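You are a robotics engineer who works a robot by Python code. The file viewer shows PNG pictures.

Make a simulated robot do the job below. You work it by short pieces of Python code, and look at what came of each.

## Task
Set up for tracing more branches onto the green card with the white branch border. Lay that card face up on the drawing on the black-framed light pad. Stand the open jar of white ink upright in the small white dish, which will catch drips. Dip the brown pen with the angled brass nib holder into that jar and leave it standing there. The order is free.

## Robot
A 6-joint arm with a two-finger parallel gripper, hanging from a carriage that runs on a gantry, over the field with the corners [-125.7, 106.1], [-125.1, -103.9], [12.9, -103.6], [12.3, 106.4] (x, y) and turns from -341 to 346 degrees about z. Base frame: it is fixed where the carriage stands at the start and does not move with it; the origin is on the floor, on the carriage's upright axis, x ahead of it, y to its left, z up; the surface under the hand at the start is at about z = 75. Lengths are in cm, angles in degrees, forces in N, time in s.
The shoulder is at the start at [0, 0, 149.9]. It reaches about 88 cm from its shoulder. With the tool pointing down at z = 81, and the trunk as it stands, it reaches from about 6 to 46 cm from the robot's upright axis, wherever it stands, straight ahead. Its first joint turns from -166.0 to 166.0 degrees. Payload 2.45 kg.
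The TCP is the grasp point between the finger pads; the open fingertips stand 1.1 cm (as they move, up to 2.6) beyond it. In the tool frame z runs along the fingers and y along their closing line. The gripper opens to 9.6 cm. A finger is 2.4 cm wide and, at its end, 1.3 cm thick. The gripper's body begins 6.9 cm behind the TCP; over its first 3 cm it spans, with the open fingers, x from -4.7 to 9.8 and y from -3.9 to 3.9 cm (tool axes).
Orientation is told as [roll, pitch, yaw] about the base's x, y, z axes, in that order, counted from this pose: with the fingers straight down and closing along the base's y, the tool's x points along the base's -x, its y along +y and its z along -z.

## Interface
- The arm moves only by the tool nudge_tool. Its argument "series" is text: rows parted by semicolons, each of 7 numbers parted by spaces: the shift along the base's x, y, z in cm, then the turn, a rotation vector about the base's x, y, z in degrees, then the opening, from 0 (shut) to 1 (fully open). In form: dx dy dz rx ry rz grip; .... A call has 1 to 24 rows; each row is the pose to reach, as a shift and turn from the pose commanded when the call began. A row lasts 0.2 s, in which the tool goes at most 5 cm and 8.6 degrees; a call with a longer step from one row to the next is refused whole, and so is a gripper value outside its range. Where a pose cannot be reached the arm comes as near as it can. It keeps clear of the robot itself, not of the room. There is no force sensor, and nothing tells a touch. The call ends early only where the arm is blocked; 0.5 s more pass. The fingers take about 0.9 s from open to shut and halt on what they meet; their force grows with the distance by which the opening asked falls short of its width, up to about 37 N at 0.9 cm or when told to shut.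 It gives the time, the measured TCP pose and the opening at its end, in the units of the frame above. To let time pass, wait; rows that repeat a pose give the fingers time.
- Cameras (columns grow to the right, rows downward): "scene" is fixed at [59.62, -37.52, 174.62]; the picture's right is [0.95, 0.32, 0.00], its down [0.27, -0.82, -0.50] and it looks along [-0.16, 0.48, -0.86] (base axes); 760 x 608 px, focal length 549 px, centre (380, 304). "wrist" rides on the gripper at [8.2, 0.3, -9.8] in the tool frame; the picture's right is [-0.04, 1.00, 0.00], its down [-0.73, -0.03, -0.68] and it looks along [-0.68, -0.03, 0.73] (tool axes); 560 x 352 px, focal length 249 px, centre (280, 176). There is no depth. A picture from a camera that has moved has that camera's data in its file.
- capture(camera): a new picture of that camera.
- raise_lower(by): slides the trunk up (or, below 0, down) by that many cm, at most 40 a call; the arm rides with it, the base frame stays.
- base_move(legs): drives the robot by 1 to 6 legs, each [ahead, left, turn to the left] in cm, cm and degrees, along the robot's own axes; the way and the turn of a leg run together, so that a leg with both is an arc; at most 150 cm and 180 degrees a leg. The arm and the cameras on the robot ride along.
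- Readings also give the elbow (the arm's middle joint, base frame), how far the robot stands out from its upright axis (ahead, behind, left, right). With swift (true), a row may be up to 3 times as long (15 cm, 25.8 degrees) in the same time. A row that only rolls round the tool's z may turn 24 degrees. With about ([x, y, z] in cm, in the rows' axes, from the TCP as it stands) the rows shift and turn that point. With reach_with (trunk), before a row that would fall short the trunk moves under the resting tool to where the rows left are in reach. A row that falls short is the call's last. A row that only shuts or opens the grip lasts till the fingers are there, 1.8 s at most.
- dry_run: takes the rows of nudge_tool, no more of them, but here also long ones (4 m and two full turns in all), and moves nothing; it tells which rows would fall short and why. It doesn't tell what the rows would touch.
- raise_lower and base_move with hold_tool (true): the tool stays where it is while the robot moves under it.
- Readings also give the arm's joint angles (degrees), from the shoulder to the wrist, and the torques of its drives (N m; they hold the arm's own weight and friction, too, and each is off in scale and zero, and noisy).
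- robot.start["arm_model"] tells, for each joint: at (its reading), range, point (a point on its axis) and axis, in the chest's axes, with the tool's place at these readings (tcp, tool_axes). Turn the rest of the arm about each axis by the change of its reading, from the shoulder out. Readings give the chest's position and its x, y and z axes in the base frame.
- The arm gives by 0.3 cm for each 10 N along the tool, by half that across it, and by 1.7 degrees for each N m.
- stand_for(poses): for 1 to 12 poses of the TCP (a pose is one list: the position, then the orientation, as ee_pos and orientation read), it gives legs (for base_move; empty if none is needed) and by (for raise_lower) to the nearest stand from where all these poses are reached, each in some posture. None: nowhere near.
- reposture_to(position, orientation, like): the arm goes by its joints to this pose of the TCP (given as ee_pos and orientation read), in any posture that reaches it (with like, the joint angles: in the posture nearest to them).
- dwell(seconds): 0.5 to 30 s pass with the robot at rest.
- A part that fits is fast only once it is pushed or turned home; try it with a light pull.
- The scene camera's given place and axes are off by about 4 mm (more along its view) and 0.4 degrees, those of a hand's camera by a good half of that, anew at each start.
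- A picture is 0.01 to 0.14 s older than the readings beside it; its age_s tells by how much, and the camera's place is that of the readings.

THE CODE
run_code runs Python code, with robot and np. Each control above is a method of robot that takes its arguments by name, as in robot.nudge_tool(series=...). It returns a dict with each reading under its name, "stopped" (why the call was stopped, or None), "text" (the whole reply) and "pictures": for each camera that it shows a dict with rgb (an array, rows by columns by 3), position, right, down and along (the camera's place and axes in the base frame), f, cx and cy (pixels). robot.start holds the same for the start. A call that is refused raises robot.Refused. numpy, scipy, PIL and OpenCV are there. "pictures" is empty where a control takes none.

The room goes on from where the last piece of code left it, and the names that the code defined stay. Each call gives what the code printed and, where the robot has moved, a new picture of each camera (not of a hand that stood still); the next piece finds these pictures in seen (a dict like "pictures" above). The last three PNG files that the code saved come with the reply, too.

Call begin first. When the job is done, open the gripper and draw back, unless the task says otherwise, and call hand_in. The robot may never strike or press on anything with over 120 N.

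Request:
begin()

```text
The code runs in /workdir/runs/start0.
t: 0.0
ee_pos: [32.96, 31.71, 105.15]
orientation: [-0.1, 0.0, -0.1]
grip_width: 9.62
joint angles: [-43.7, 21.8, 0.0, 92.2, 0.0, -114.0, 43.7]
joint torques: [0.31, 14.54, -0.11, 4.94, -0.06, 0.03, -0.12]
elbow: [11.9, 11.65, 118.29]
trunk travel left (down, up): [-45.3, 14.9]
robot x, y, heading: [-0.11, 0.44, -0.0]
stands out: [38.4, 9.7, 38.6, 9.7]
chest position: [-0.02, 0.01, 149.88]
chest axes: [[1.0, 0.0, 0.0], [0.0, 1.0, 0.0], [0.0, 0.0, 1.0]]
at 0 s; pictures: scene, wrist
```

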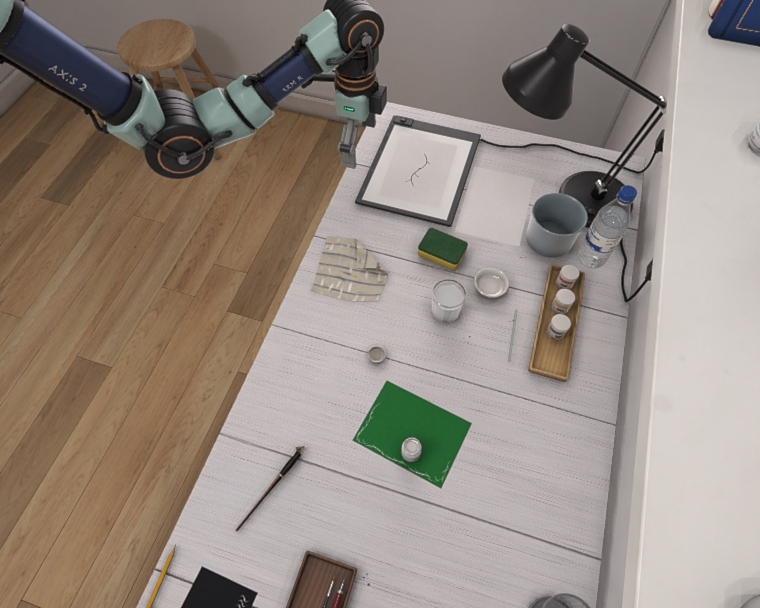

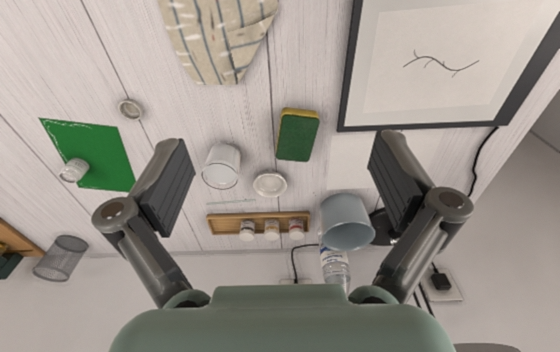

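```python
from PIL import Image
import json
s=robot.start
print(s.keys())
print(s['text'])
print(s['arm_model'])
for k,p in s['pictures'].items():
    print(k,{a:b for a,b in p.items() if a!='rgb'})
def crop(p,box,scale,name):
    im=Image.fromarray(p['rgb'] if isinstance(p,dict) else p).crop(box)
    im=im.resize((int(im.width*scale),int(im.height*scale)),Image.LANCZOS); im.save(name)
sc=s['pictures']['scene']
crop(sc,(200,330,500,608),3.5,'a.png')
crop(sc,(330,90,660,390),3.3,'b.png')
crop(s['pictures']['wrist'],(0,0,560,352),2.2,'c.png')
```

```text
dict_keys(['stopped', 'text', 't', 'ee_pos', 'orientation', 'grip_width', 'joint angles', 'joint torques', 'elbow', 'trunk travel left (down, up)', 'robot x, y, heading', 'stands out', 'chest position', 'chest axes', 'pictures', 'arm_model'])
t: 0.0
ee_pos: [32.96, 31.71, 105.15]
orientation: [-0.1, 0.0, -0.1]
grip_width: 9.62
joint angles: [-43.7, 21.8, 0.0, 92.2, 0.0, -114.0, 43.7]
joint torques: [0.31, 14.54, -0.11, 4.94, -0.06, 0.03, -0.12]
elbow: [11.9, 11.65, 118.29]
trunk travel left (down, up): [-45.3, 14.9]
robot x, y, heading: [-0.11, 0.44, -0.0]
stands out: [38.4, 9.7, 38.6, 9.7]
chest position: [-0.02, 0.01, 149.88]
chest axes: [[1.0, 0.0, 0.0], [0.0, 1.0, 0.0], [0.0, 0.0, 1.0]]
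{'at': [-43.74, 21.76, 0.0, 92.2, 0.0, -113.96, 43.74], 'range': [[-164.0, 164.0], [-66.0, 124.0], [0.0, 0.0], [2.0, 147.0], [-164.0, 164.0], [-115.0, 55.0], [-172.0, 172.0]], 'point': [[0.0, 0.0, 10.09], [0.0, 0.0, 0.0], [2.84, 2.72, -9.86], [11.93, 11.41, -31.52], [19.42, 18.58, -30.91], [33.07, 31.64, -22.51], [33.07, 31.64, -29.51]], 'axis': [[0.0, 0.0, -1.0], [0.6914, -0.7225, 0.0], [0.0, 0.0, 0.0], [0.6914, -0.7225, 0.0], [0.6602, 0.6318, 0.4061], [0.6914, -0.7225, 0.0001], [0.0, -0.0001, -1.0]], 'slides': [False, False, False, False, False, False, False], 'tcp': [33.07, 31.64, -44.67], 'tool_axes': [[-1.0, 0.0001, 0.0], [0.0001, 1.0, -0.0001], [0.0, -0.0001, -1.0]]}
scene {'position': array([ 59.62, -37.52, 174.62]), 'right': array([0.9491, 0.3151, 0.    ]), 'down': array([ 0.2724, -0.8204, -0.5028]), 'along': array([-0.1584,  0.4772, -0.8644]), 'f': 548.9, 'cx': 380.0, 'cy': 304.0, 'age_s': 0.064}
wrist {'position': array([ 24.85,  31.88, 115.  ]), 'right': array([ 3.990e-02,  9.992e-01, -3.000e-04]), 'down': array([ 0.7332, -0.0291,  0.6794]), 'along': array([ 0.6789, -0.0273, -0.7337]), 'f': 248.8, 'cx': 280.0, 'cy': 176.0, 'age_s': 0.024}
at 0 s; pictures: a.png, b.png, c.png
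```

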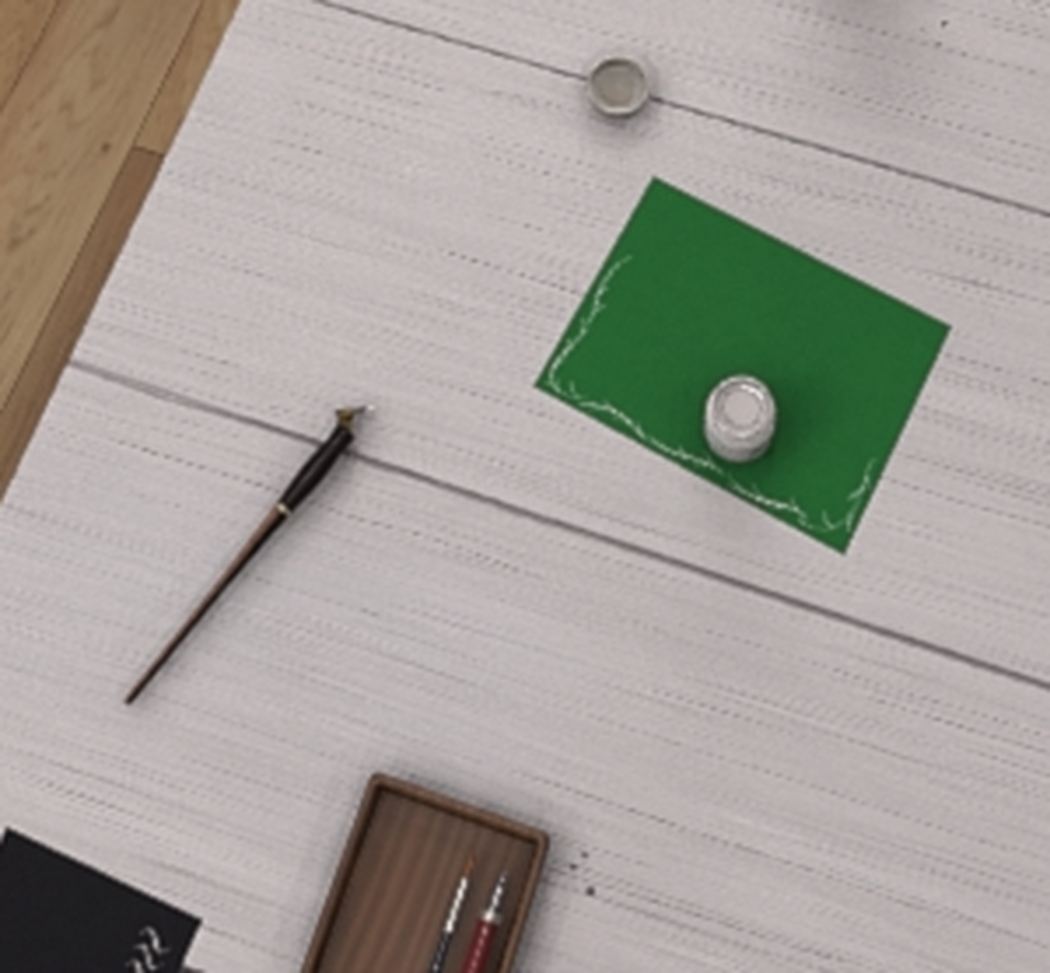

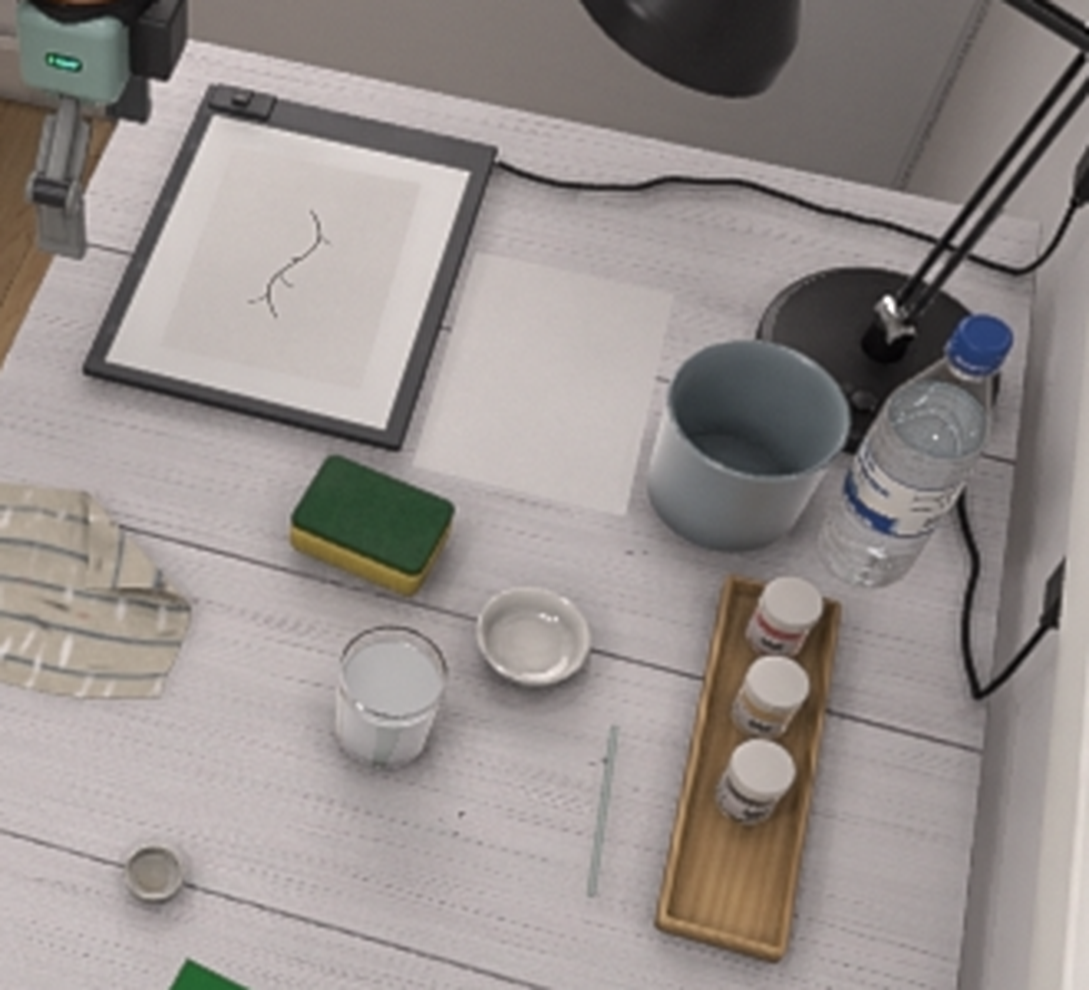

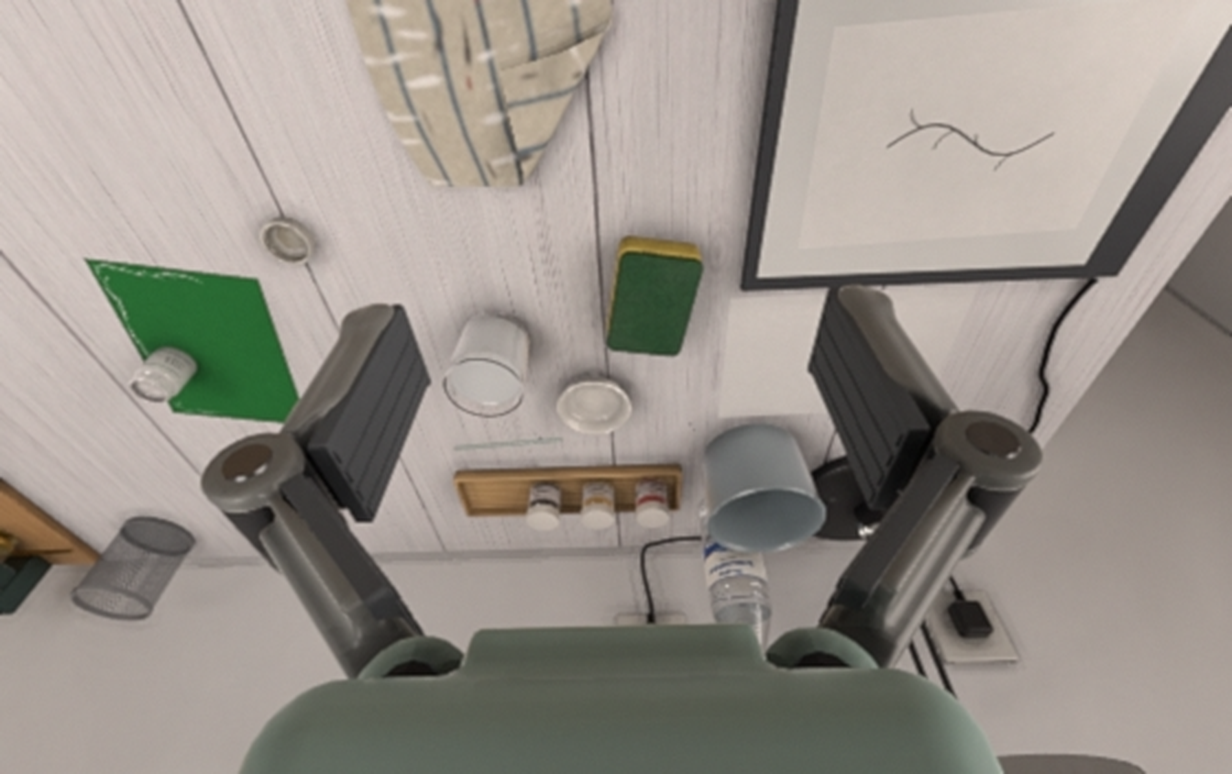

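```python
from scipy.spatial.transform import Rotation as Rot
import cv2
np.set_printoptions(precision=2,suppress=True)
def ray(p,u,v):
    d=p['along']+p['right']*(u-p['cx'])/p['f']+p['down']*(v-p['cy'])/p['f']
    return np.array(p['position']),d/np.linalg.norm(d)
def onz(p,u,v,z=75):
    o,d=ray(p,u,v); return o+d*(z-o[2])/d[2]
def proj(p,X):
    d=np.array(X)-p['position']; z=d@p['along']
    return np.array([p['cx']+p['f']*(d@p['right'])/z,p['cy']+p['f']*(d@p['down'])/z])
def tri(obs):
    A=np.zeros((3,3));b=np.zeros(3)
    for p,u,v in obs:
        o,d=ray(p,u,v);M=np.eye(3)-np.outer(d,d);A+=M;b+=M@o
    X=np.linalg.solve(A,b)
    return X,[proj(p,X)-[u,v] for p,u,v in obs]
wr=s['pictures']['wrist']
pts={'cardA':(387,381),'cardB':(471.4,423),'cardC':(441.5,488),'cardD':(352.6,440),'jar':(411.5,452),'dish':(491.5,283),'glass':(447,310),'lid':(377,355),'nib':(306,446.5),'penend':(236.5,530.5),'padA':(355.5,202.5),'padB':(451,225.5),'padC':(480.5,134.5),'padD':(393.5,116),'edge1':(220,434),'edge2':(270,325),'edge3':(165,550),'edge4':(345,170),'sponge':(442,250),'cloth':(350,270),'draw':(418,170),'wall':(600,560),'wall2':(628,318),'tray':(307,552),'blk':(202,567)}
for k,(u,v) in pts.items(): print(k,onz(sc,u,v))
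print(tri([(sc,352.6,440),(wr,85/2.2,259/2.2)]))
print(tri([(sc,387,381),(wr,258/2.2,279/2.2)]))
print(tri([(sc,355.5+0,202.5),(wr,0,0)]))
print(tri([(sc,451,225.5),(wr,742/2.2,290/2.2)]))
print(tri([(sc,480.5,134.5),(wr,1117/2.2,275/2.2)]))
```

```text
cardA [48.1   1.49 75.  ]
cardB [65.63 -1.52 75.  ]
cardC [ 63.41 -14.62  75.  ]
cardD [ 45.69 -11.51  75.  ]
jar [ 56.58 -10.22  75.  ]
dish [62.45 29.97 75.  ]
glass [55.09 20.51 75.  ]
lid [44.5   6.13 75.  ]
nib [ 38.03 -15.32  75.  ]
penend [ 32.28 -32.29  75.  ]
padA [27.19 41.88 75.  ]
padB [50.24 42.34 75.  ]
padC [49.96 73.21 75.  ]
padD [26.76 72.71 75.  ]
edge1 [ 22.09 -18.17  75.  ]
edge2 [21.49  5.62 75.  ]
edge3 [ 22.32 -38.79  75.  ]
edge4 [21.28 50.78 75.  ]
sponge [50.09 35.03 75.  ]
cloth [32.46 23.55 75.  ]
draw [38.24 56.41 75.  ]
wall [ 91.26 -17.5   75.  ]
wall2 [91.12 30.46 75.  ]
tray [ 44.88 -31.62  75.  ]
blk [ 29.37 -39.15  75.  ]
(array([ 45.65, -11.73,  75.62]), [array([-0.76,  0.1 ]), array([0.84, 0.65])])
(array([48.06,  1.22, 75.52]), [array([-0.58,  0.14]), array([0.57, 0.53])])
(array([ 30.79,  20.52, 100.98]), [array([-27.44,  -4.08]), array([91.07, 93.65])])
(array([50.32, 41.4 , 76.08]), [array([-0.19,  0.18]), array([0.26, 0.26])])
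(array([50.07, 71.8 , 76.12]), [array([-0.13,  0.41]), array([0.7 , 0.28])])
at 0 s; pictures: none, as the robot has not moved
```

```python
R0=np.diag([-1.,1,-1])
def Rof(o): return Rot.from_euler('xyz',o,degrees=True).as_matrix()@R0
def Oof(R): return Rot.from_matrix(R@R0.T).as_euler('xyz',degrees=True)
def Rax(ax,a): 
    v={'x':[1,0,0],'y':[0,1,0],'z':[0,0,1]}[ax] if isinstance(ax,str) else np.array(ax)/np.linalg.norm(ax)
    return Rot.from_rotvec(np.array(v,float)*np.radians(a)).as_matrix()
class S: pass
st=S(); st.r=s; st.p=np.array(s['ee_pos'],float); st.R=Rof(s['orientation']); st.g=1.0
def sync(r):
    st.r=r; st.p=np.array(r['ee_pos'],float); st.R=Rof(r['orientation'])
def show(r=None):
    r=r or st.r
    print('t',r['t'],'pos',r['ee_pos'],'ori',r['orientation'],'w',r['grip_width'],'q',r['joint angles'],'stop',r['stopped'])
def rows_for(poses,p0,R_0):
    out=[]
    for p,R,g in poses:
        rv=Rot.from_matrix(R@R_0.T).as_rotvec(degrees=True)
        out.append(' '.join('%.3f'%x for x in list(np.array(p)-p0)+list(rv)+[g]))
    return '; '.join(out)
def path(p,R=None,g=None,v=3.0,w=6.0,ease=True):
    p=np.array(p,float); R=st.R if R is None else R; g=st.g if g is None else g
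    rv=Rot.from_matrix(R@st.R.T).as_rotvec()
    n=max(np.linalg.norm(p-st.p)/v,np.degrees(np.linalg.norm(rv))/w,1)
    n=int(np.ceil(n*(1.35 if ease else 1)))
    ts=np.arange(1,n+1)/n
    if ease and n>2:
        a=0.25; vm=1/(1-a)
        ts=np.array([vm*t*t/(2*a) if t<a else (1-vm*(1-t)**2/(2*a) if t>1-a else vm*(t-a/2)) for t in ts])
    return [(st.p+(p-st.p)*t,Rot.from_rotvec(rv*t).as_matrix()@st.R,g) for t in ts]
def run(poses,quiet=False,**kw):
    for i in range(0,len(poses),24):
        ch=poses[i:i+24]
        r=robot.nudge_tool(series=rows_for(ch,st.p,st.R),**kw)
        st.r=r; st.p=np.array(ch[-1][0],float); st.R=ch[-1][1]; st.g=ch[-1][2]
        if r['stopped']:
            print('STOPPED',r['text']); sync(r); raise RuntimeError('stopped')
    e=np.array(r['ee_pos'])-st.p
    if not quiet: show(r); print('   err',e,'rot',Rot.from_matrix(Rof(r['orientation'])@st.R.T).as_rotvec(degrees=True))
    return r
def go(p,R=None,g=None,v=3.0,w=6.0,ease=True,quiet=False,**kw): return run(path(p,R,g,v,w,ease),quiet=quiet,**kw)
def grip(g,n=1): return run([(st.p,st.R,g)]*n)
def dry(*targets):
    r=robot.dry_run(series=rows_for([(p,R,st.g) for p,R in targets],st.p,st.R)); print(r['text'])
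def base(a,l,t=0,**kw):
    r=robot.base_move(legs=[[a,l,t]],**kw); sync(r); show(r); print(r['robot x, y, heading'],r['chest position']); return r
def trunk(by,**kw):
    r=robot.raise_lower(by=by,**kw); sync(r); show(r); print(r['chest position']); return r
def cap(c='wrist'):
    r=robot.capture(camera=c); return r['pictures'][c]
r=base(10,-40)
print(r['text'])
```

```text
t 2.6 pos [43.2, -8.34, 105.25] ori [-0.1, 0.0, -0.2] w 9.62 q [-43.7, 21.8, 0.0, 92.2, 0.0, -114.0, 43.7] stop None
[10.17, -39.88, -0.5] [10.13, -39.91, 149.99]
t: 2.6
ee_pos: [43.2, -8.34, 105.25]
orientation: [-0.1, 0.0, -0.2]
grip_width: 9.62
joint angles: [-43.7, 21.8, 0.0, 92.2, 0.0, -114.0, 43.7]
joint torques: [0.12, 15.01, -0.13, 4.69, -0.13, -0.01, -0.11]
elbow: [22.05, -28.41, 118.1]
trunk travel left (down, up): [-45.3, 14.9]
robot x, y, heading: [10.17, -39.88, -0.5]
stands out: [38.4, 9.7, 38.6, 9.7]
chest position: [10.13, -39.91, 149.99]
chest axes: [[1.0, -0.0015, 0.0], [0.0015, 1.0, 0.0], [0.0, 0.0, 1.0]]
at 3 s; pictures: scene, wrist
```

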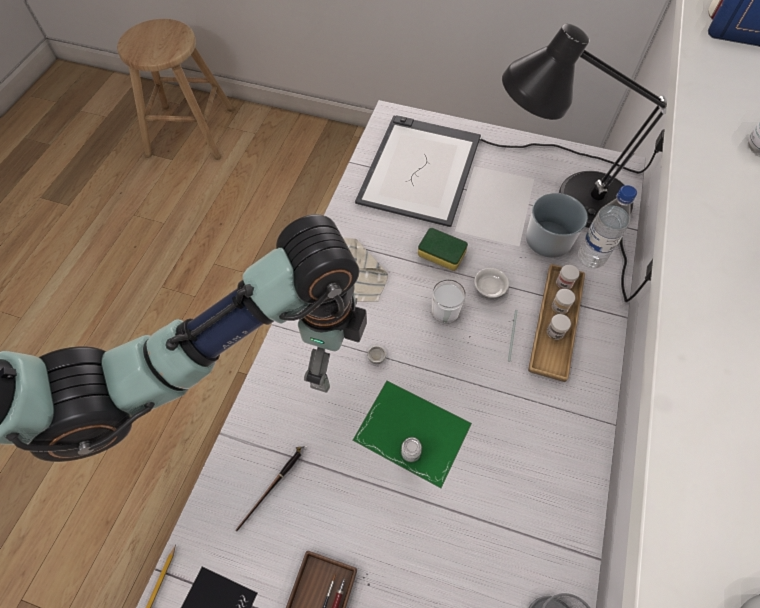

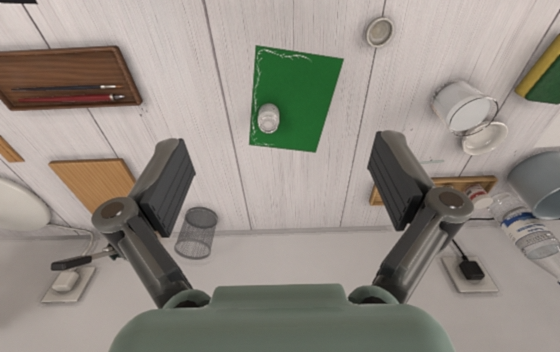

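```python
views=[seen['wrist']]; sc1=seen['scene']
r=base(-15,-35)
views.append(r['pictures']['wrist'] if r['pictures'] else cap())
crop(views[-1],(0,0,560,352),2.2,'a.png')
```

```text
t 5.2 pos [28.09, -43.39, 105.12] ori [-0.1, 0.0, -0.2] w 9.62 q [-43.7, 21.8, 0.0, 92.2, 0.0, -113.9, 43.7] stop None
[-4.79, -74.74, -0.1] [-4.9, -74.99, 149.82]
at 5 s; pictures: scene, wrist, a.png
```

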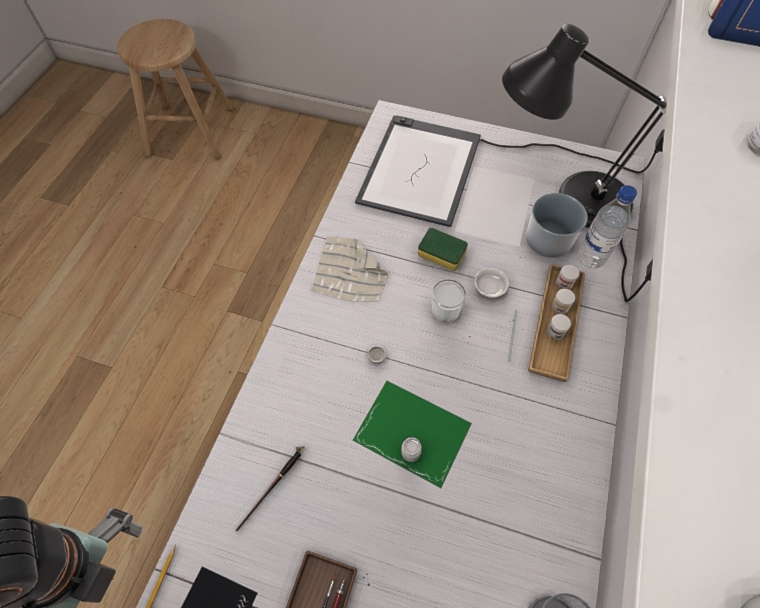

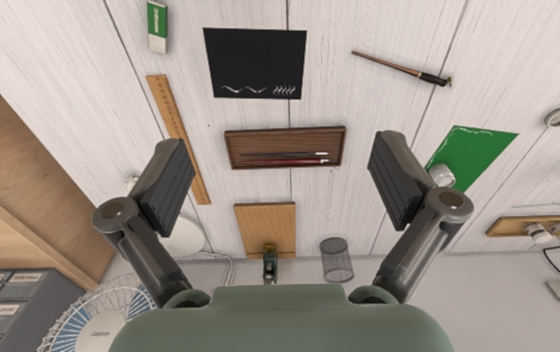

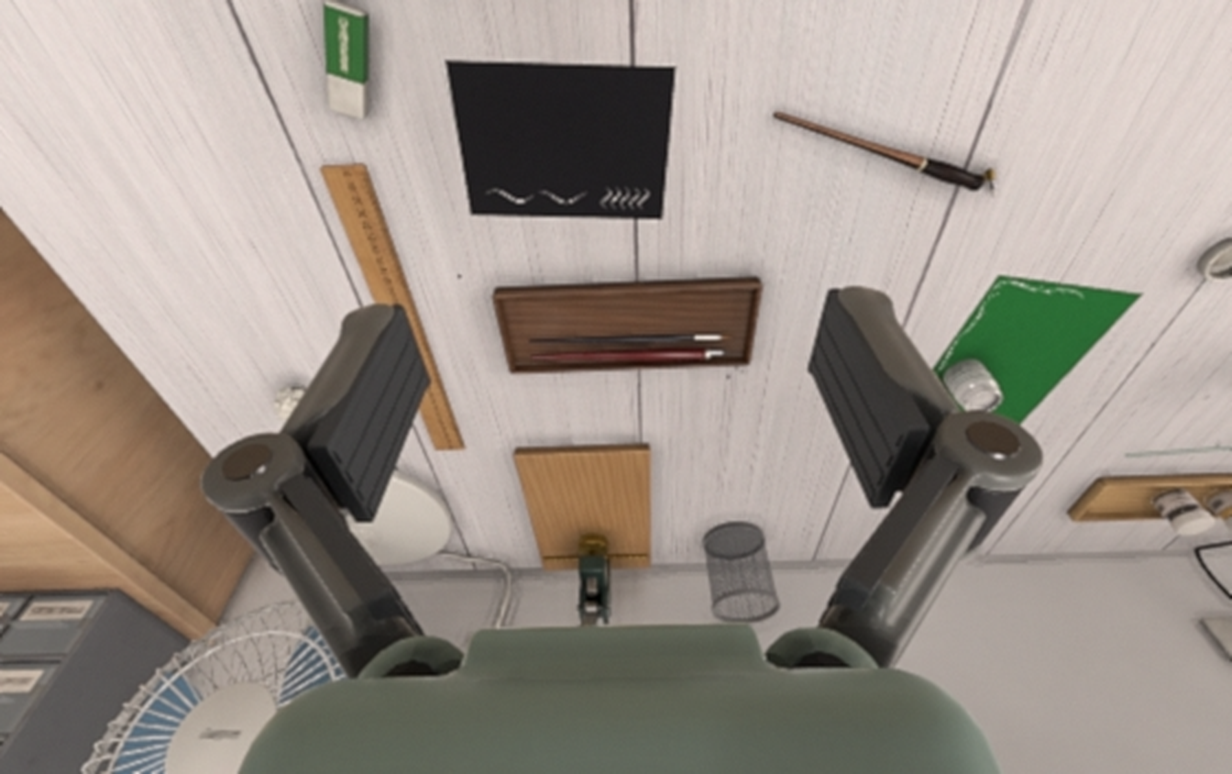

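```python
AM=s['arm_model']
def fk(q,chest=None):
    chest=np.array(st.r['chest position']) if chest is None else np.array(chest)
    T=np.eye(4); pts=[]
    for i in range(7):
        pt=np.array(AM['point'][i]); pts.append((T@np.r_[pt,1])[:3]+chest)
        if i==2: continue
        R=Rax(AM['axis'][i],q[i]-AM['at'][i]); M=np.eye(4); M[:3,:3]=R; M[:3,3]=pt-R@pt; T=T@M
    return (T@np.r_[AM['tcp'],1])[:3]+chest, T[:3,:3]@np.array(AM['tool_axes']).T, pts
from scipy.optimize import least_squares
lo=np.array([r[0] for r in AM['range']]);hi=np.array([r[1] for r in AM['range']]); idx=[0,1,3,4,5,6]
def ik(p,R,q0=None,chest=None):
    q0=np.array(st.r['joint angles'] if q0 is None else q0,float)
    def f(x):
        q=np.zeros(7);q[idx]=x;P,RR,_=fk(q,chest)
        return np.r_[P-p,Rot.from_matrix(RR@R.T).as_rotvec()*20]
    r=least_squares(f,np.clip(q0[idx],lo[idx]+.1,hi[idx]-.1),bounds=(lo[idx],hi[idx]))
    q=np.zeros(7);q[idx]=r.x
    return q,np.linalg.norm(r.fun)
go([36,-55,98],Rof([0,0,0]))
r=base(0,36)
go([33,-19,86],Rof([0,0,0]))
v1=st.r['pictures']['wrist']; views.append(v1)
crop(v1,(0,0,560,352),2.2,'a.png')
```

```text
t 7.2 pos [36.06, -54.93, 98.08] ori [-0.1, 0.1, -0.2] w 9.62 q [-26.0, 19.3, 0.0, 82.3, 0.1, -101.6, 26.0] stop None
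   err [0.06 0.07 0.08] rot [-0.1  0.1 -0.2]
t 9.6 pos [36.2, -18.96, 97.99] ori [0.0, 0.0, -0.3] w 9.62 q [-26.1, 19.3, 0.0, 82.3, 0.0, -101.6, 26.1] stop None
[-5.05, -38.76, -0.1] [-4.85, -38.81, 149.81]
t 11.1 pos [32.9, -18.87, 85.93] ori [0.0, 0.0, -0.2] w 9.62 q [-27.9, 16.2, 0.0, 64.2, 0.0, -80.4, 27.9] stop None
   err [-0.1   0.13 -0.07] rot [ 0.   0.  -0.2]
Traceback (most recent call last):
  File "code5", line 24, in <module>
    v1=st.r['pictures']['wrist']; views.append(v1)
       ~~~~~~~~~~~~~~~~^^^^^^^^^
KeyError: 'wrist'
at 11 s; pictures: scene, wrist
```

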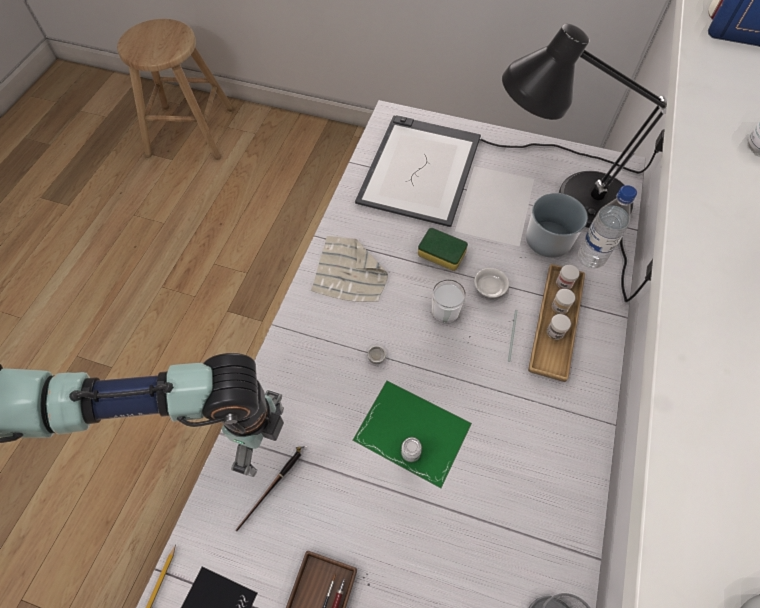

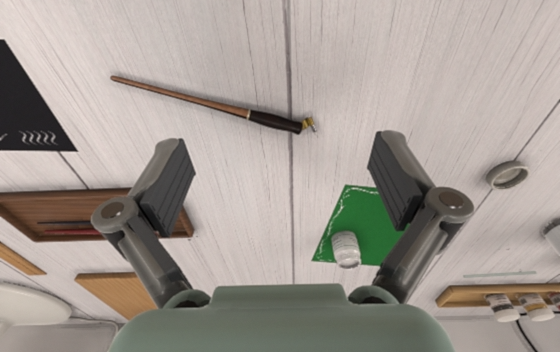

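```python
v1=seen['wrist']
go([40,-16,80.5],Rof([0,0,0]))
v2=cap()
crop(v2,(140,0,400,160),4.5,'a.png')
crop(v1,(90,50,350,160),4.5,'b.png')
```

```text
t 12.6 pos [37.96, -16.87, 82.11] ori [0.0, 0.0, -0.3] w 9.62 q [-27.3, 39.9, 0.0, 14.4, 0.0, -54.2, 27.3] stop None
   err [-2.04 -0.87  1.61] rot [ 0.   0.  -0.3]
at 13 s; pictures: scene, wrist, a.png, b.png
```

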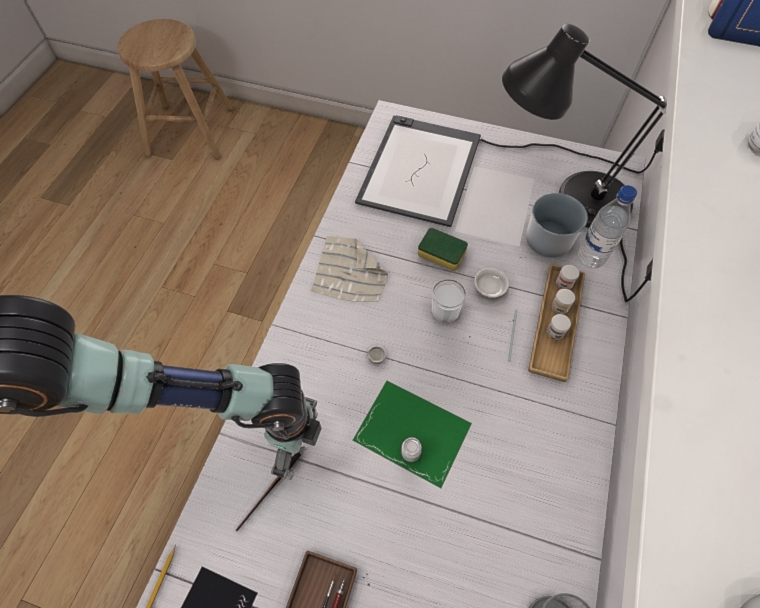

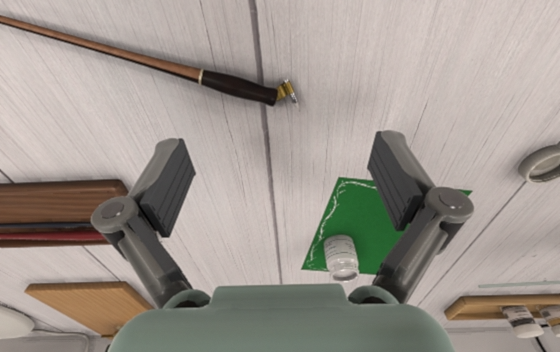

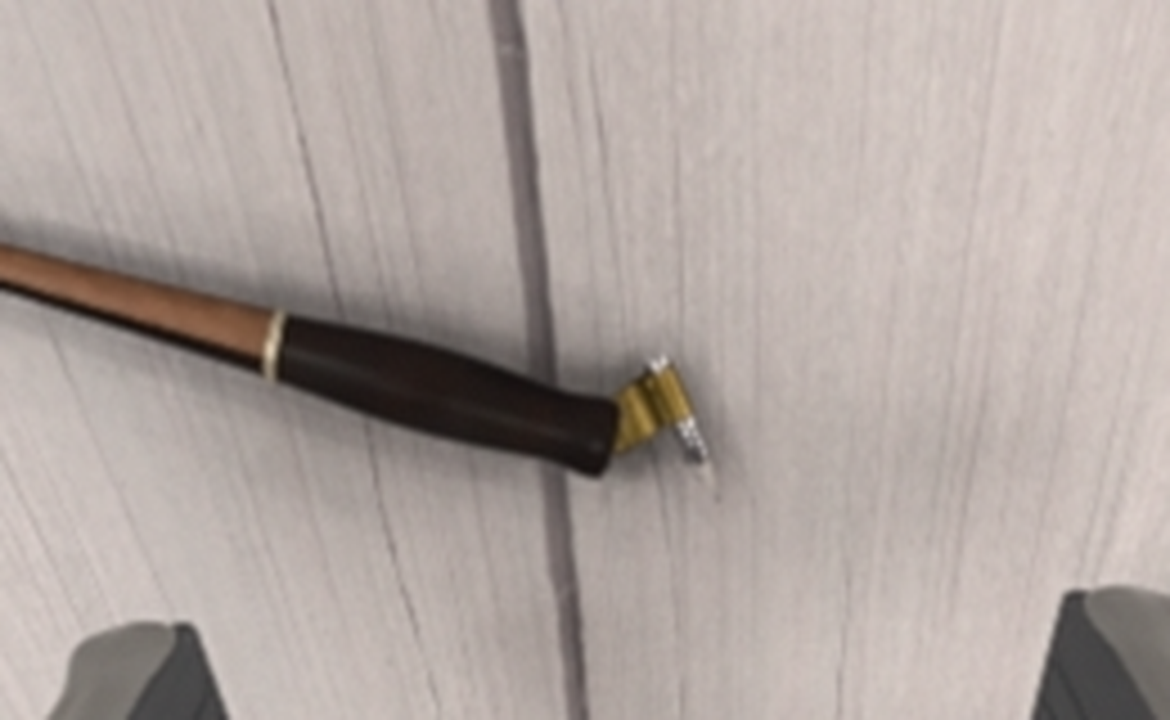

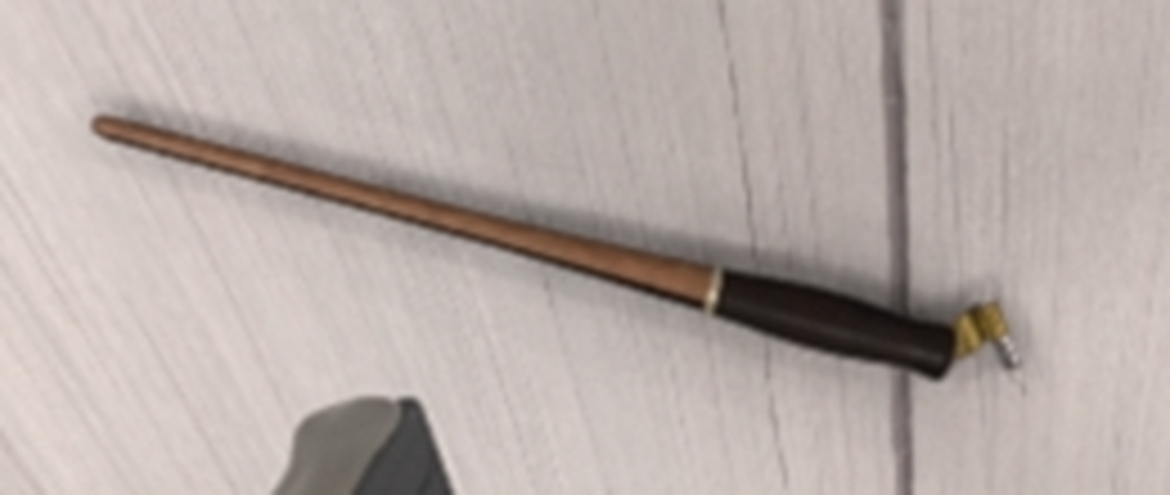

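```python
print(st.r['text'])
sync(st.r)
def A(u,v,box=(140,0),k=4.5): return (box[0]+u/k, box[1]+v/k)
for n,a,b in [('ring',(274,346),(713,291)),('neckend',(610,438),(948,353)),('nibback',(657,357),(985,300)),('nibmid',(699,460),(1013,365)),('tip',(718,497),(1027,392))]:
    print(n,tri([(v2,*A(*a)),(v1,*A(*b,box=(90,50)))]), onz(v2,*A(*a),75.6))
print(tri([(v1,*A(93,124,box=(90,50))),(views[1],774/2.2,115/2.2),(sc,236.5,530.5)]))
go([36,-17,90],Rof([0,0,0]))
base(15,22)
trunk(-5,hold_tool=True)
go([55,-10.5,86],Rof([0,0,0]))
v3=cap()
crop(v3,(160,0,400,200),4.5,'a.png')
```

```text
t: 12.6
ee_pos: [37.96, -16.87, 82.11]
orientation: [0.0, 0.0, -0.3]
grip_width: 9.62
joint angles: [-27.3, 39.9, 0.0, 14.4, 0.0, -54.2, 27.3]
joint torques: [0.32, 17.18, 0.01, 3.91, -0.07, 0.01, -0.1]
elbow: [17.89, -27.33, 125.12]
out of reach, approached as far as the arm can: row 4 (row 4: the arm is stretched; short by 1.8 cm and 0.0 degrees)
joints allow a turn about the tool's z of: [140.0, -200.0]
trunk travel left (down, up): [-45.3, 14.9]
robot x, y, heading: [-5.05, -38.71, -0.1]
stands out: [48.1, 9.7, 29.0, 9.4]
chest position: [-4.85, -38.76, 149.78]
chest axes: [[1.0, -0.0045, 0.0], [0.0045, 1.0, 0.0], [0.0, 0.0, 1.0]]
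ring (array([ 35.64, -21.78,  75.96]), [array([-0.2 ,  0.26]), array([ 0.15, -0.19])]) [ 35.76 -21.88  75.6 ]
neckend (array([ 37.24, -17.11,  75.97]), [array([-0.54,  0.47]), array([ 0.41, -0.34])]) [ 37.38 -17.09  75.6 ]
nibback (array([ 36.05, -16.39,  75.98]), [array([-0.76,  0.53]), array([ 0.57, -0.36])]) [ 36.17 -16.33  75.6 ]
nibmid (array([ 37.74, -15.75,  75.76]), [array([-0.3 ,  0.22]), array([ 0.23, -0.16])]) [ 37.81 -15.73  75.6 ]
tip (array([ 38.19, -15.48,  76.11]), [array([-0.28,  0.2 ]), array([ 0.22, -0.15])]) [ 38.45 -15.43  75.6 ]
(array([ 32.12, -32.56,  75.24]), [array([ 3.06, -0.71]), array([0.38, 1.7 ]), array([-1.93,  1.12])])
t 13.8 pos [35.84, -16.9, 90.09] ori [0.0, -0.2, 0.1] w 9.62 q [-28.4, 21.2, 0.0, 64.3, 0.0, -85.4, 27.9] stop None
   err [-0.16  0.1   0.09] rot [ 0.  -0.2  0.1]
t 15.8 pos [51.19, 4.8, 90.12] ori [0.0, -0.1, 0.1] w 9.62 q [-28.4, 21.2, 0.0, 64.3, 0.0, -85.6, 27.9] stop None
[10.12, -17.1, -0.5] [10.32, -16.86, 149.81]
t 17.2 pos [51.23, 4.85, 90.14] ori [0.0, -0.2, 0.1] w 9.62 q [-28.3, 20.2, 0.0, 74.9, 0.0, -95.1, 27.9] stop None
[10.32, -16.86, 145.15]
t 19.1 pos [54.93, -10.45, 85.8] ori [0.1, 0.1, 0.1] w 9.62 q [-8.3, 18.7, 0.0, 69.3, 0.1, -88.0, 7.8] stop None
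   err [-0.07  0.05 -0.2 ] rot [0.1 0.1 0.1]
at 19 s; pictures: scene, wrist, a.png
```

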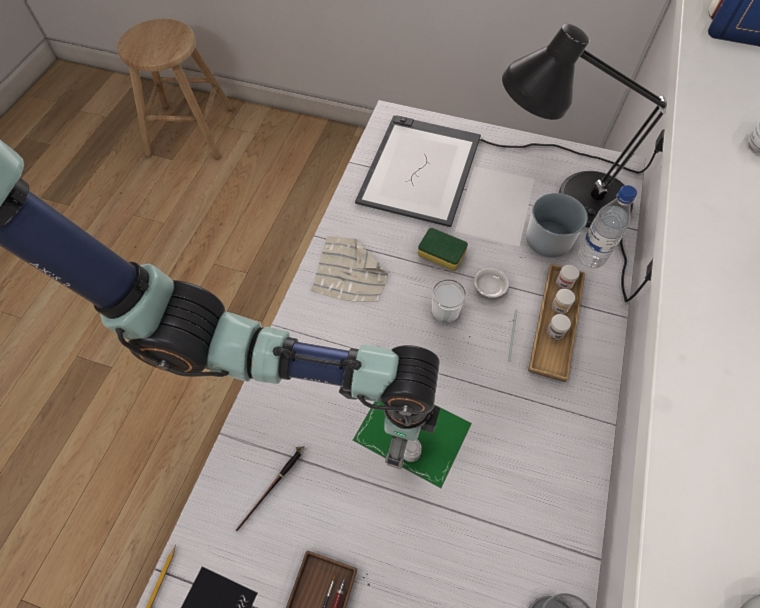

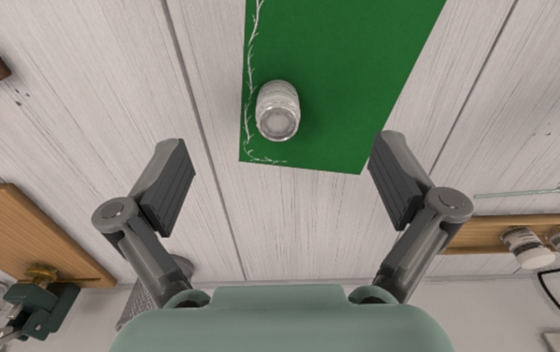

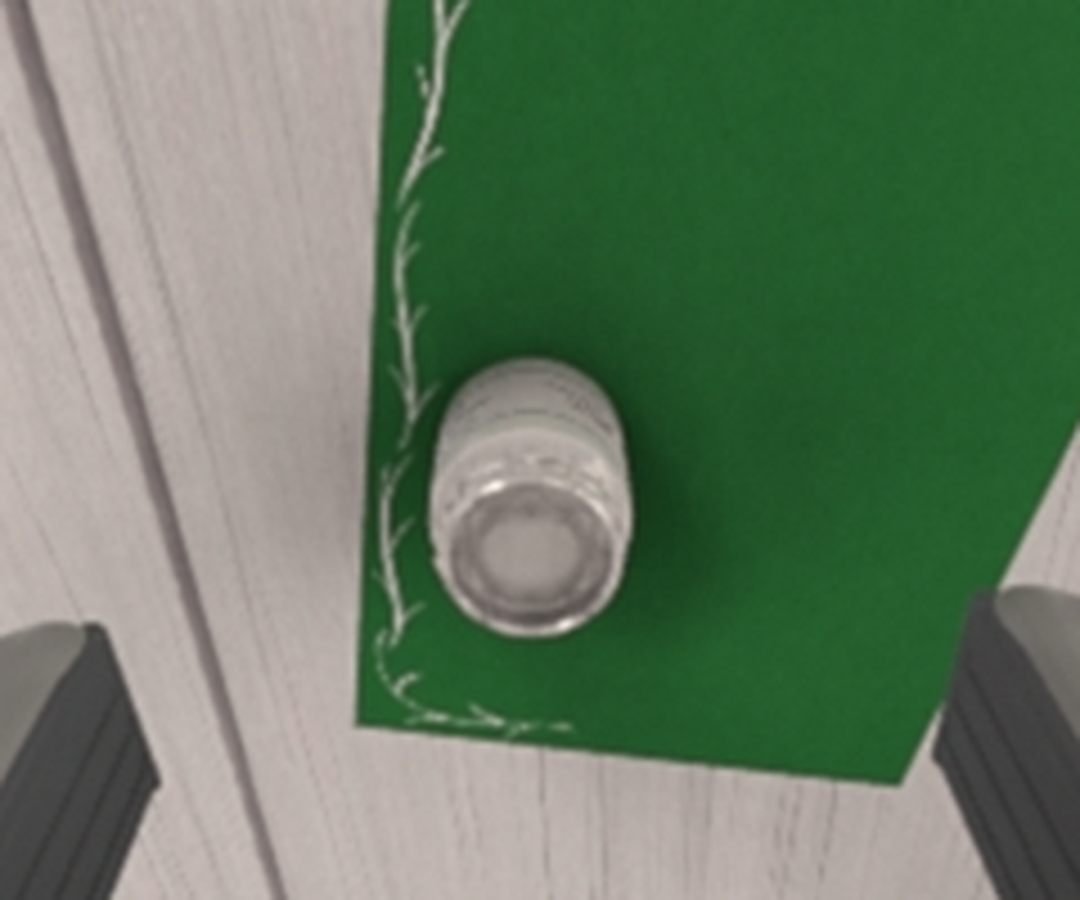

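```python
def run(poses,quiet=False,**kw):
    for i in range(0,len(poses),24):
        ch=poses[i:i+24]
        r=robot.nudge_tool(series=rows_for(ch,st.p,st.R),**kw)
        st.r=r; st.p=np.array(ch[-1][0],float); st.R=ch[-1][1]; st.g=ch[-1][2]
        if r['stopped'] or 'out of reach' in r['text']:
            print('STOPPED',r['text']); sync(r); raise RuntimeError('stopped')
    e=np.array(r['ee_pos'])-st.p
    if not quiet: show(r); print('   err',e,'rot',Rot.from_matrix(Rof(r['orientation'])@st.R.T).as_rotvec(degrees=True))
    return r
def zoom(p,X,half,name,k=None):
    u,v=proj(p,X); u=int(round(u));v=int(round(v)); k=k or int(500/half)
    box=(u-half,v-half,u+half,v+half); crop(p,box,k,name); print(name,'box',box,'k',k); return box,k
go([59.5,-10.5,85],Rof([0,0,0])); v4=cap()
go([51,-10.5,85],Rof([0,0,0]))
go([51,-10.5,80],Rof([0,0,0])); v5=cap()
zoom(v4,[56.5,-10.5,78],50,'a.png'); zoom(v5,[56.5,-10.5,78],50,'b.png')
```

```text
t 20.3 pos [59.48, -10.44, 84.94] ori [0.0, 0.0, 0.1] w 9.62 q [-7.6, 28.6, 0.0, 51.8, 0.0, -80.4, 7.1] stop None
   err [-0.02  0.06 -0.06] rot [ 0.  -0.   0.1]
t 21.6 pos [50.86, -10.56, 84.81] ori [0.0, -0.1, 0.3] w 9.62 q [-9.3, 11.5, 0.0, 77.4, 0.0, -88.8, 8.8] stop None
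   err [-0.14 -0.06 -0.19] rot [ 0.  -0.1  0.3]
t 22.5 pos [50.87, -10.4, 79.86] ori [0.0, 0.1, 0.2] w 9.62 q [-9.2, 13.8, 0.0, 64.8, 0.0, -78.7, 8.8] stop None
   err [-0.13  0.1  -0.14] rot [-0.   0.1  0.2]
a.png box (229, 8, 329, 108) k 10
b.png box (232, 159, 332, 259) k 10
at 23 s; pictures: scene, wrist, a.png, b.png
```

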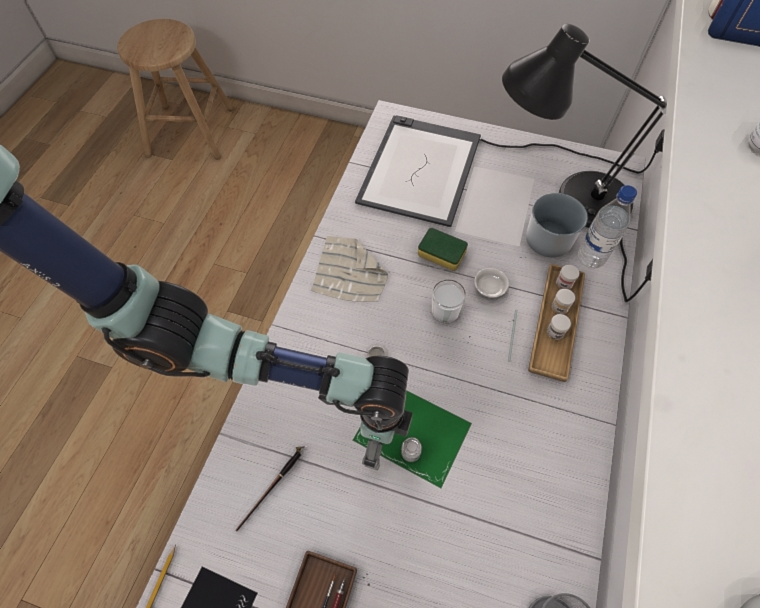

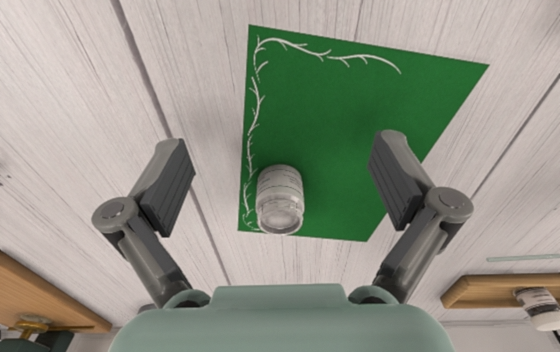

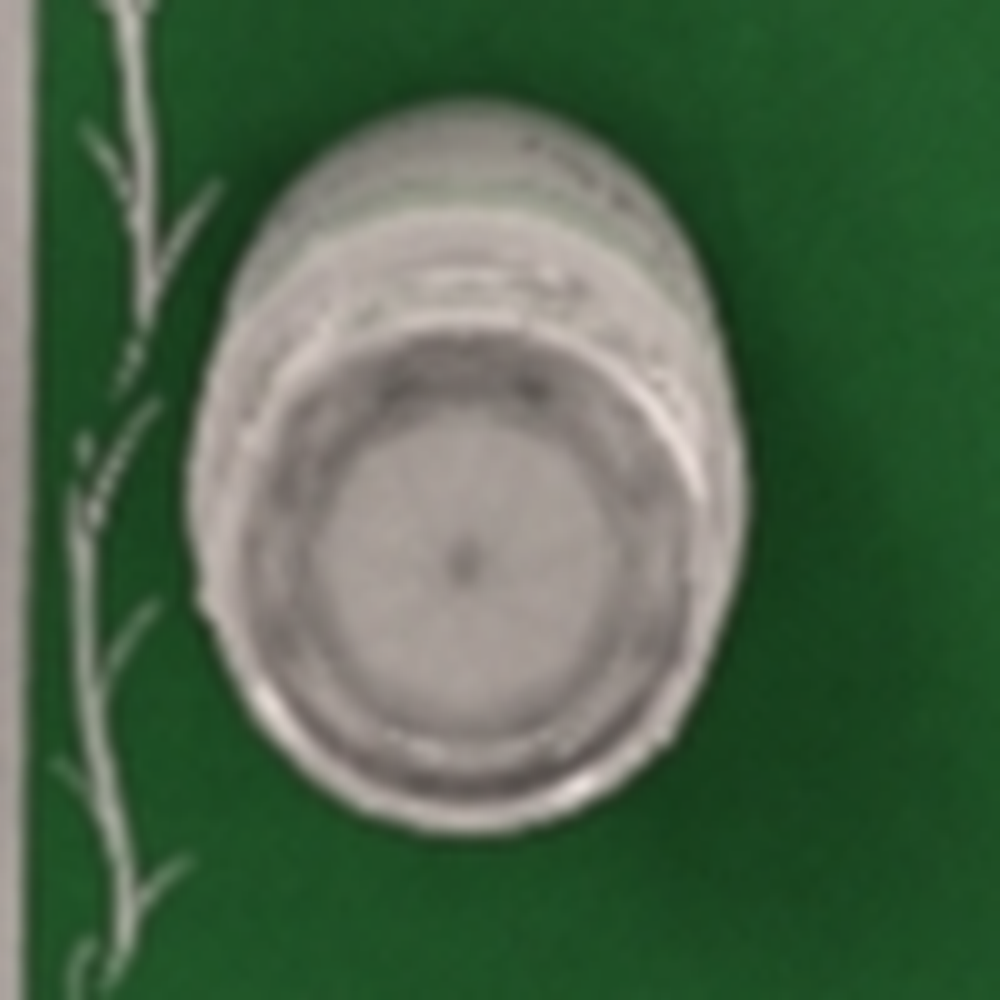

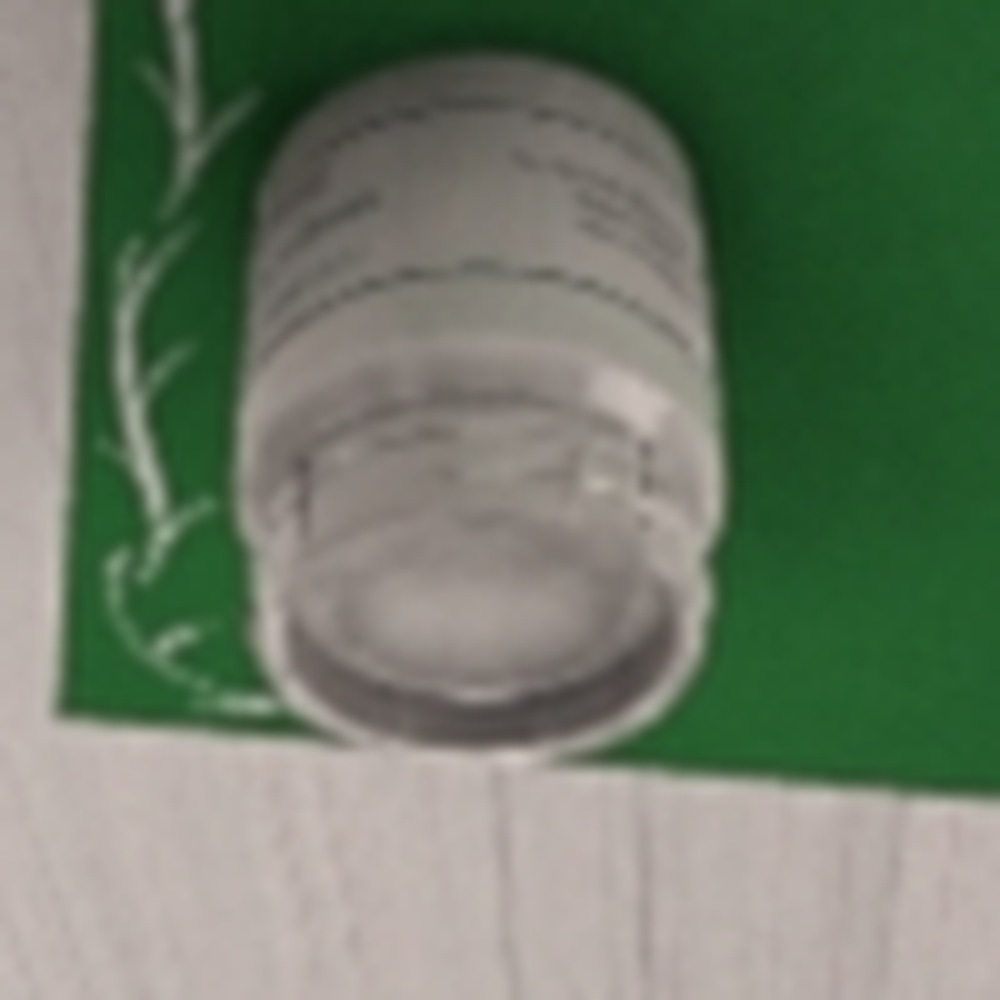

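```python
def B(box,k,pts): return [(box[0]+u/k,box[1]+v/k) for u,v in pts]
def fitcirc(obs,x0,zfix=None):
    def f(x):
        z=x[3] if zfix is None else zfix
        out=[]
        for p,pts in obs:
            for u,v in pts:
                X=onz(p,u,v,z); out.append(np.hypot(X[0]-x[0],X[1]-x[1])-x[2])
        return out
    r=least_squares(f,x0); return r.x,np.abs(r.fun).max()
rim4=B((229,8),10,[(470,312),(470,833),(220,560),(716,560),(290,372),(655,385),(285,750),(650,750)])
rim5=B((232,159),10,[(490,765),(265,610),(700,610),(340,725),(620,728)])
rim3=B((160,0),4.5,[(532,475),(532,638),(440,555),(622,555)])
print('rim',fitcirc([(v4,rim4),(v5,rim5),(v3,rim3)],[56.5,-10.5,1.5,79.5]))
b4=B((229,8),10,[(475,97),(350,135),(600,135),(270,220),(680,225)])
b5=B((232,159),10,[(490,50),(370,75),(610,78),(290,140),(680,145)])
b3=B((160,0),4.5,[(535,355),(480,373),(590,377)])
print('base',fitcirc([(v4,b4),(v5,b5),(v3,b3)],[56.5,-10.5,1.5,75.3]))
print('base',fitcirc([(v4,b4),(v5,b5),(v3,b3)],[56.5,-10.5,1.5],75.3))
def cardquad(p,zs=None):
    im=p['rgb'].astype(int); m=((im[...,1]-im[...,0]>25)&(im[...,1]-im[...,2]>20)).astype(np.uint8)
    return m
print(tri([(v3,160+355/4.5,725/4.5),(v5,232+55/10,159+715/10),(views[0],249,144.5)]))
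print(tri([(v5,248.5,24),(views[0],256,45),(v2,338,177),(v1,345,184)]))
print(tri([(v5,490,64.5),(views[0],344.5,58.5)]))
for u,v in [(240,500),(722,500)]: 
    o,d=ray(v5,*B((232,159),10,[(u,v)])[0]); print(o+d*(56.5-o[0])/d[0])
```

```text
rim (array([ 56.66, -10.64,   1.54,  79.05]), np.float64(0.05814565082764078))
base (array([ 56.55, -10.62,   1.73,  74.91]), np.float64(0.05627414939643427))
base (array([ 56.32, -10.61,   1.68]), np.float64(0.14425692250312427))
(array([ 63.58, -15.17,  74.79]), [array([-0.19, -0.04]), array([0.37, 0.01]), array([-0.08, -0.  ])])
(array([ 45.48, -11.82,  75.23]), [array([-0.14,  2.61]), array([-0.18, -0.78]), array([ 0.03, -0.21]), array([0.32, 0.09])])
(array([47.94,  1.44, 75.15]), [array([-0.66,  1.9 ]), array([ 0.08, -0.71])])
[ 56.5  -12.38  77.93]
[56.5  -8.89 78.04]
at 23 s; pictures: none, as the robot has not moved
```

```python
go([51,-10.5,92],Rof([0,0,0]))
base(1.5,42)
go([56,30,90],Rof([0,0,0])); d1=cap()
go([64,30,86],Rof([0,0,0])); d2=cap()
go([59,30,82],Rof([0,0,0])); d3=cap()
zoom(d1,[62.5,29.5,76],50,'a.png'); zoom(d2,[62.5,29.5,76],60,'b.png'); zoom(d3,[62.5,29.5,76],60,'c.png')
```

```text
t 24.1 pos [50.87, -10.43, 91.89] ori [0.0, -0.3, 0.3] w 9.62 q [-9.3, 11.4, 0.0, 91.0, 0.0, -102.2, 8.8] stop None
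   err [-0.13  0.07 -0.11] rot [ 0.  -0.3  0.3]
t 26.7 pos [52.63, 31.21, 91.83] ori [0.0, 0.1, 0.2] w 9.62 q [-9.3, 11.5, 0.0, 90.8, 0.0, -102.3, 8.8] stop None
[11.96, 24.94, -0.3] [12.04, 24.75, 145.03]
t 27.6 pos [55.8, 29.99, 90.07] ori [0.0, 0.2, 0.2] w 9.62 q [-6.9, 16.6, 0.0, 80.2, 0.1, -97.0, 6.4] stop None
   err [-0.2  -0.01  0.07] rot [-0.   0.2  0.2]
t 29.0 pos [63.85, 30.11, 86.03] ori [0.0, 0.2, 0.2] w 9.62 q [-6.0, 35.1, 0.0, 42.6, 0.0, -77.8, 5.5] stop None
   err [-0.15  0.11  0.03] rot [-0.   0.2  0.2]
t 30.0 pos [59.05, 30.03, 82.14] ori [0.0, 0.0, 0.2] w 9.62 q [-6.5, 25.4, 0.0, 51.6, 0.0, -76.8, 6.0] stop None
   err [0.05 0.03 0.14] rot [ 0.  -0.   0.2]
a.png box (227, 77, 327, 177) k 10
b.png box (211, 7, 331, 127) k 8
c.png box (214, 87, 334, 207) k 8
at 30 s; pictures: scene, wrist, a.png, b.png, c.png
```

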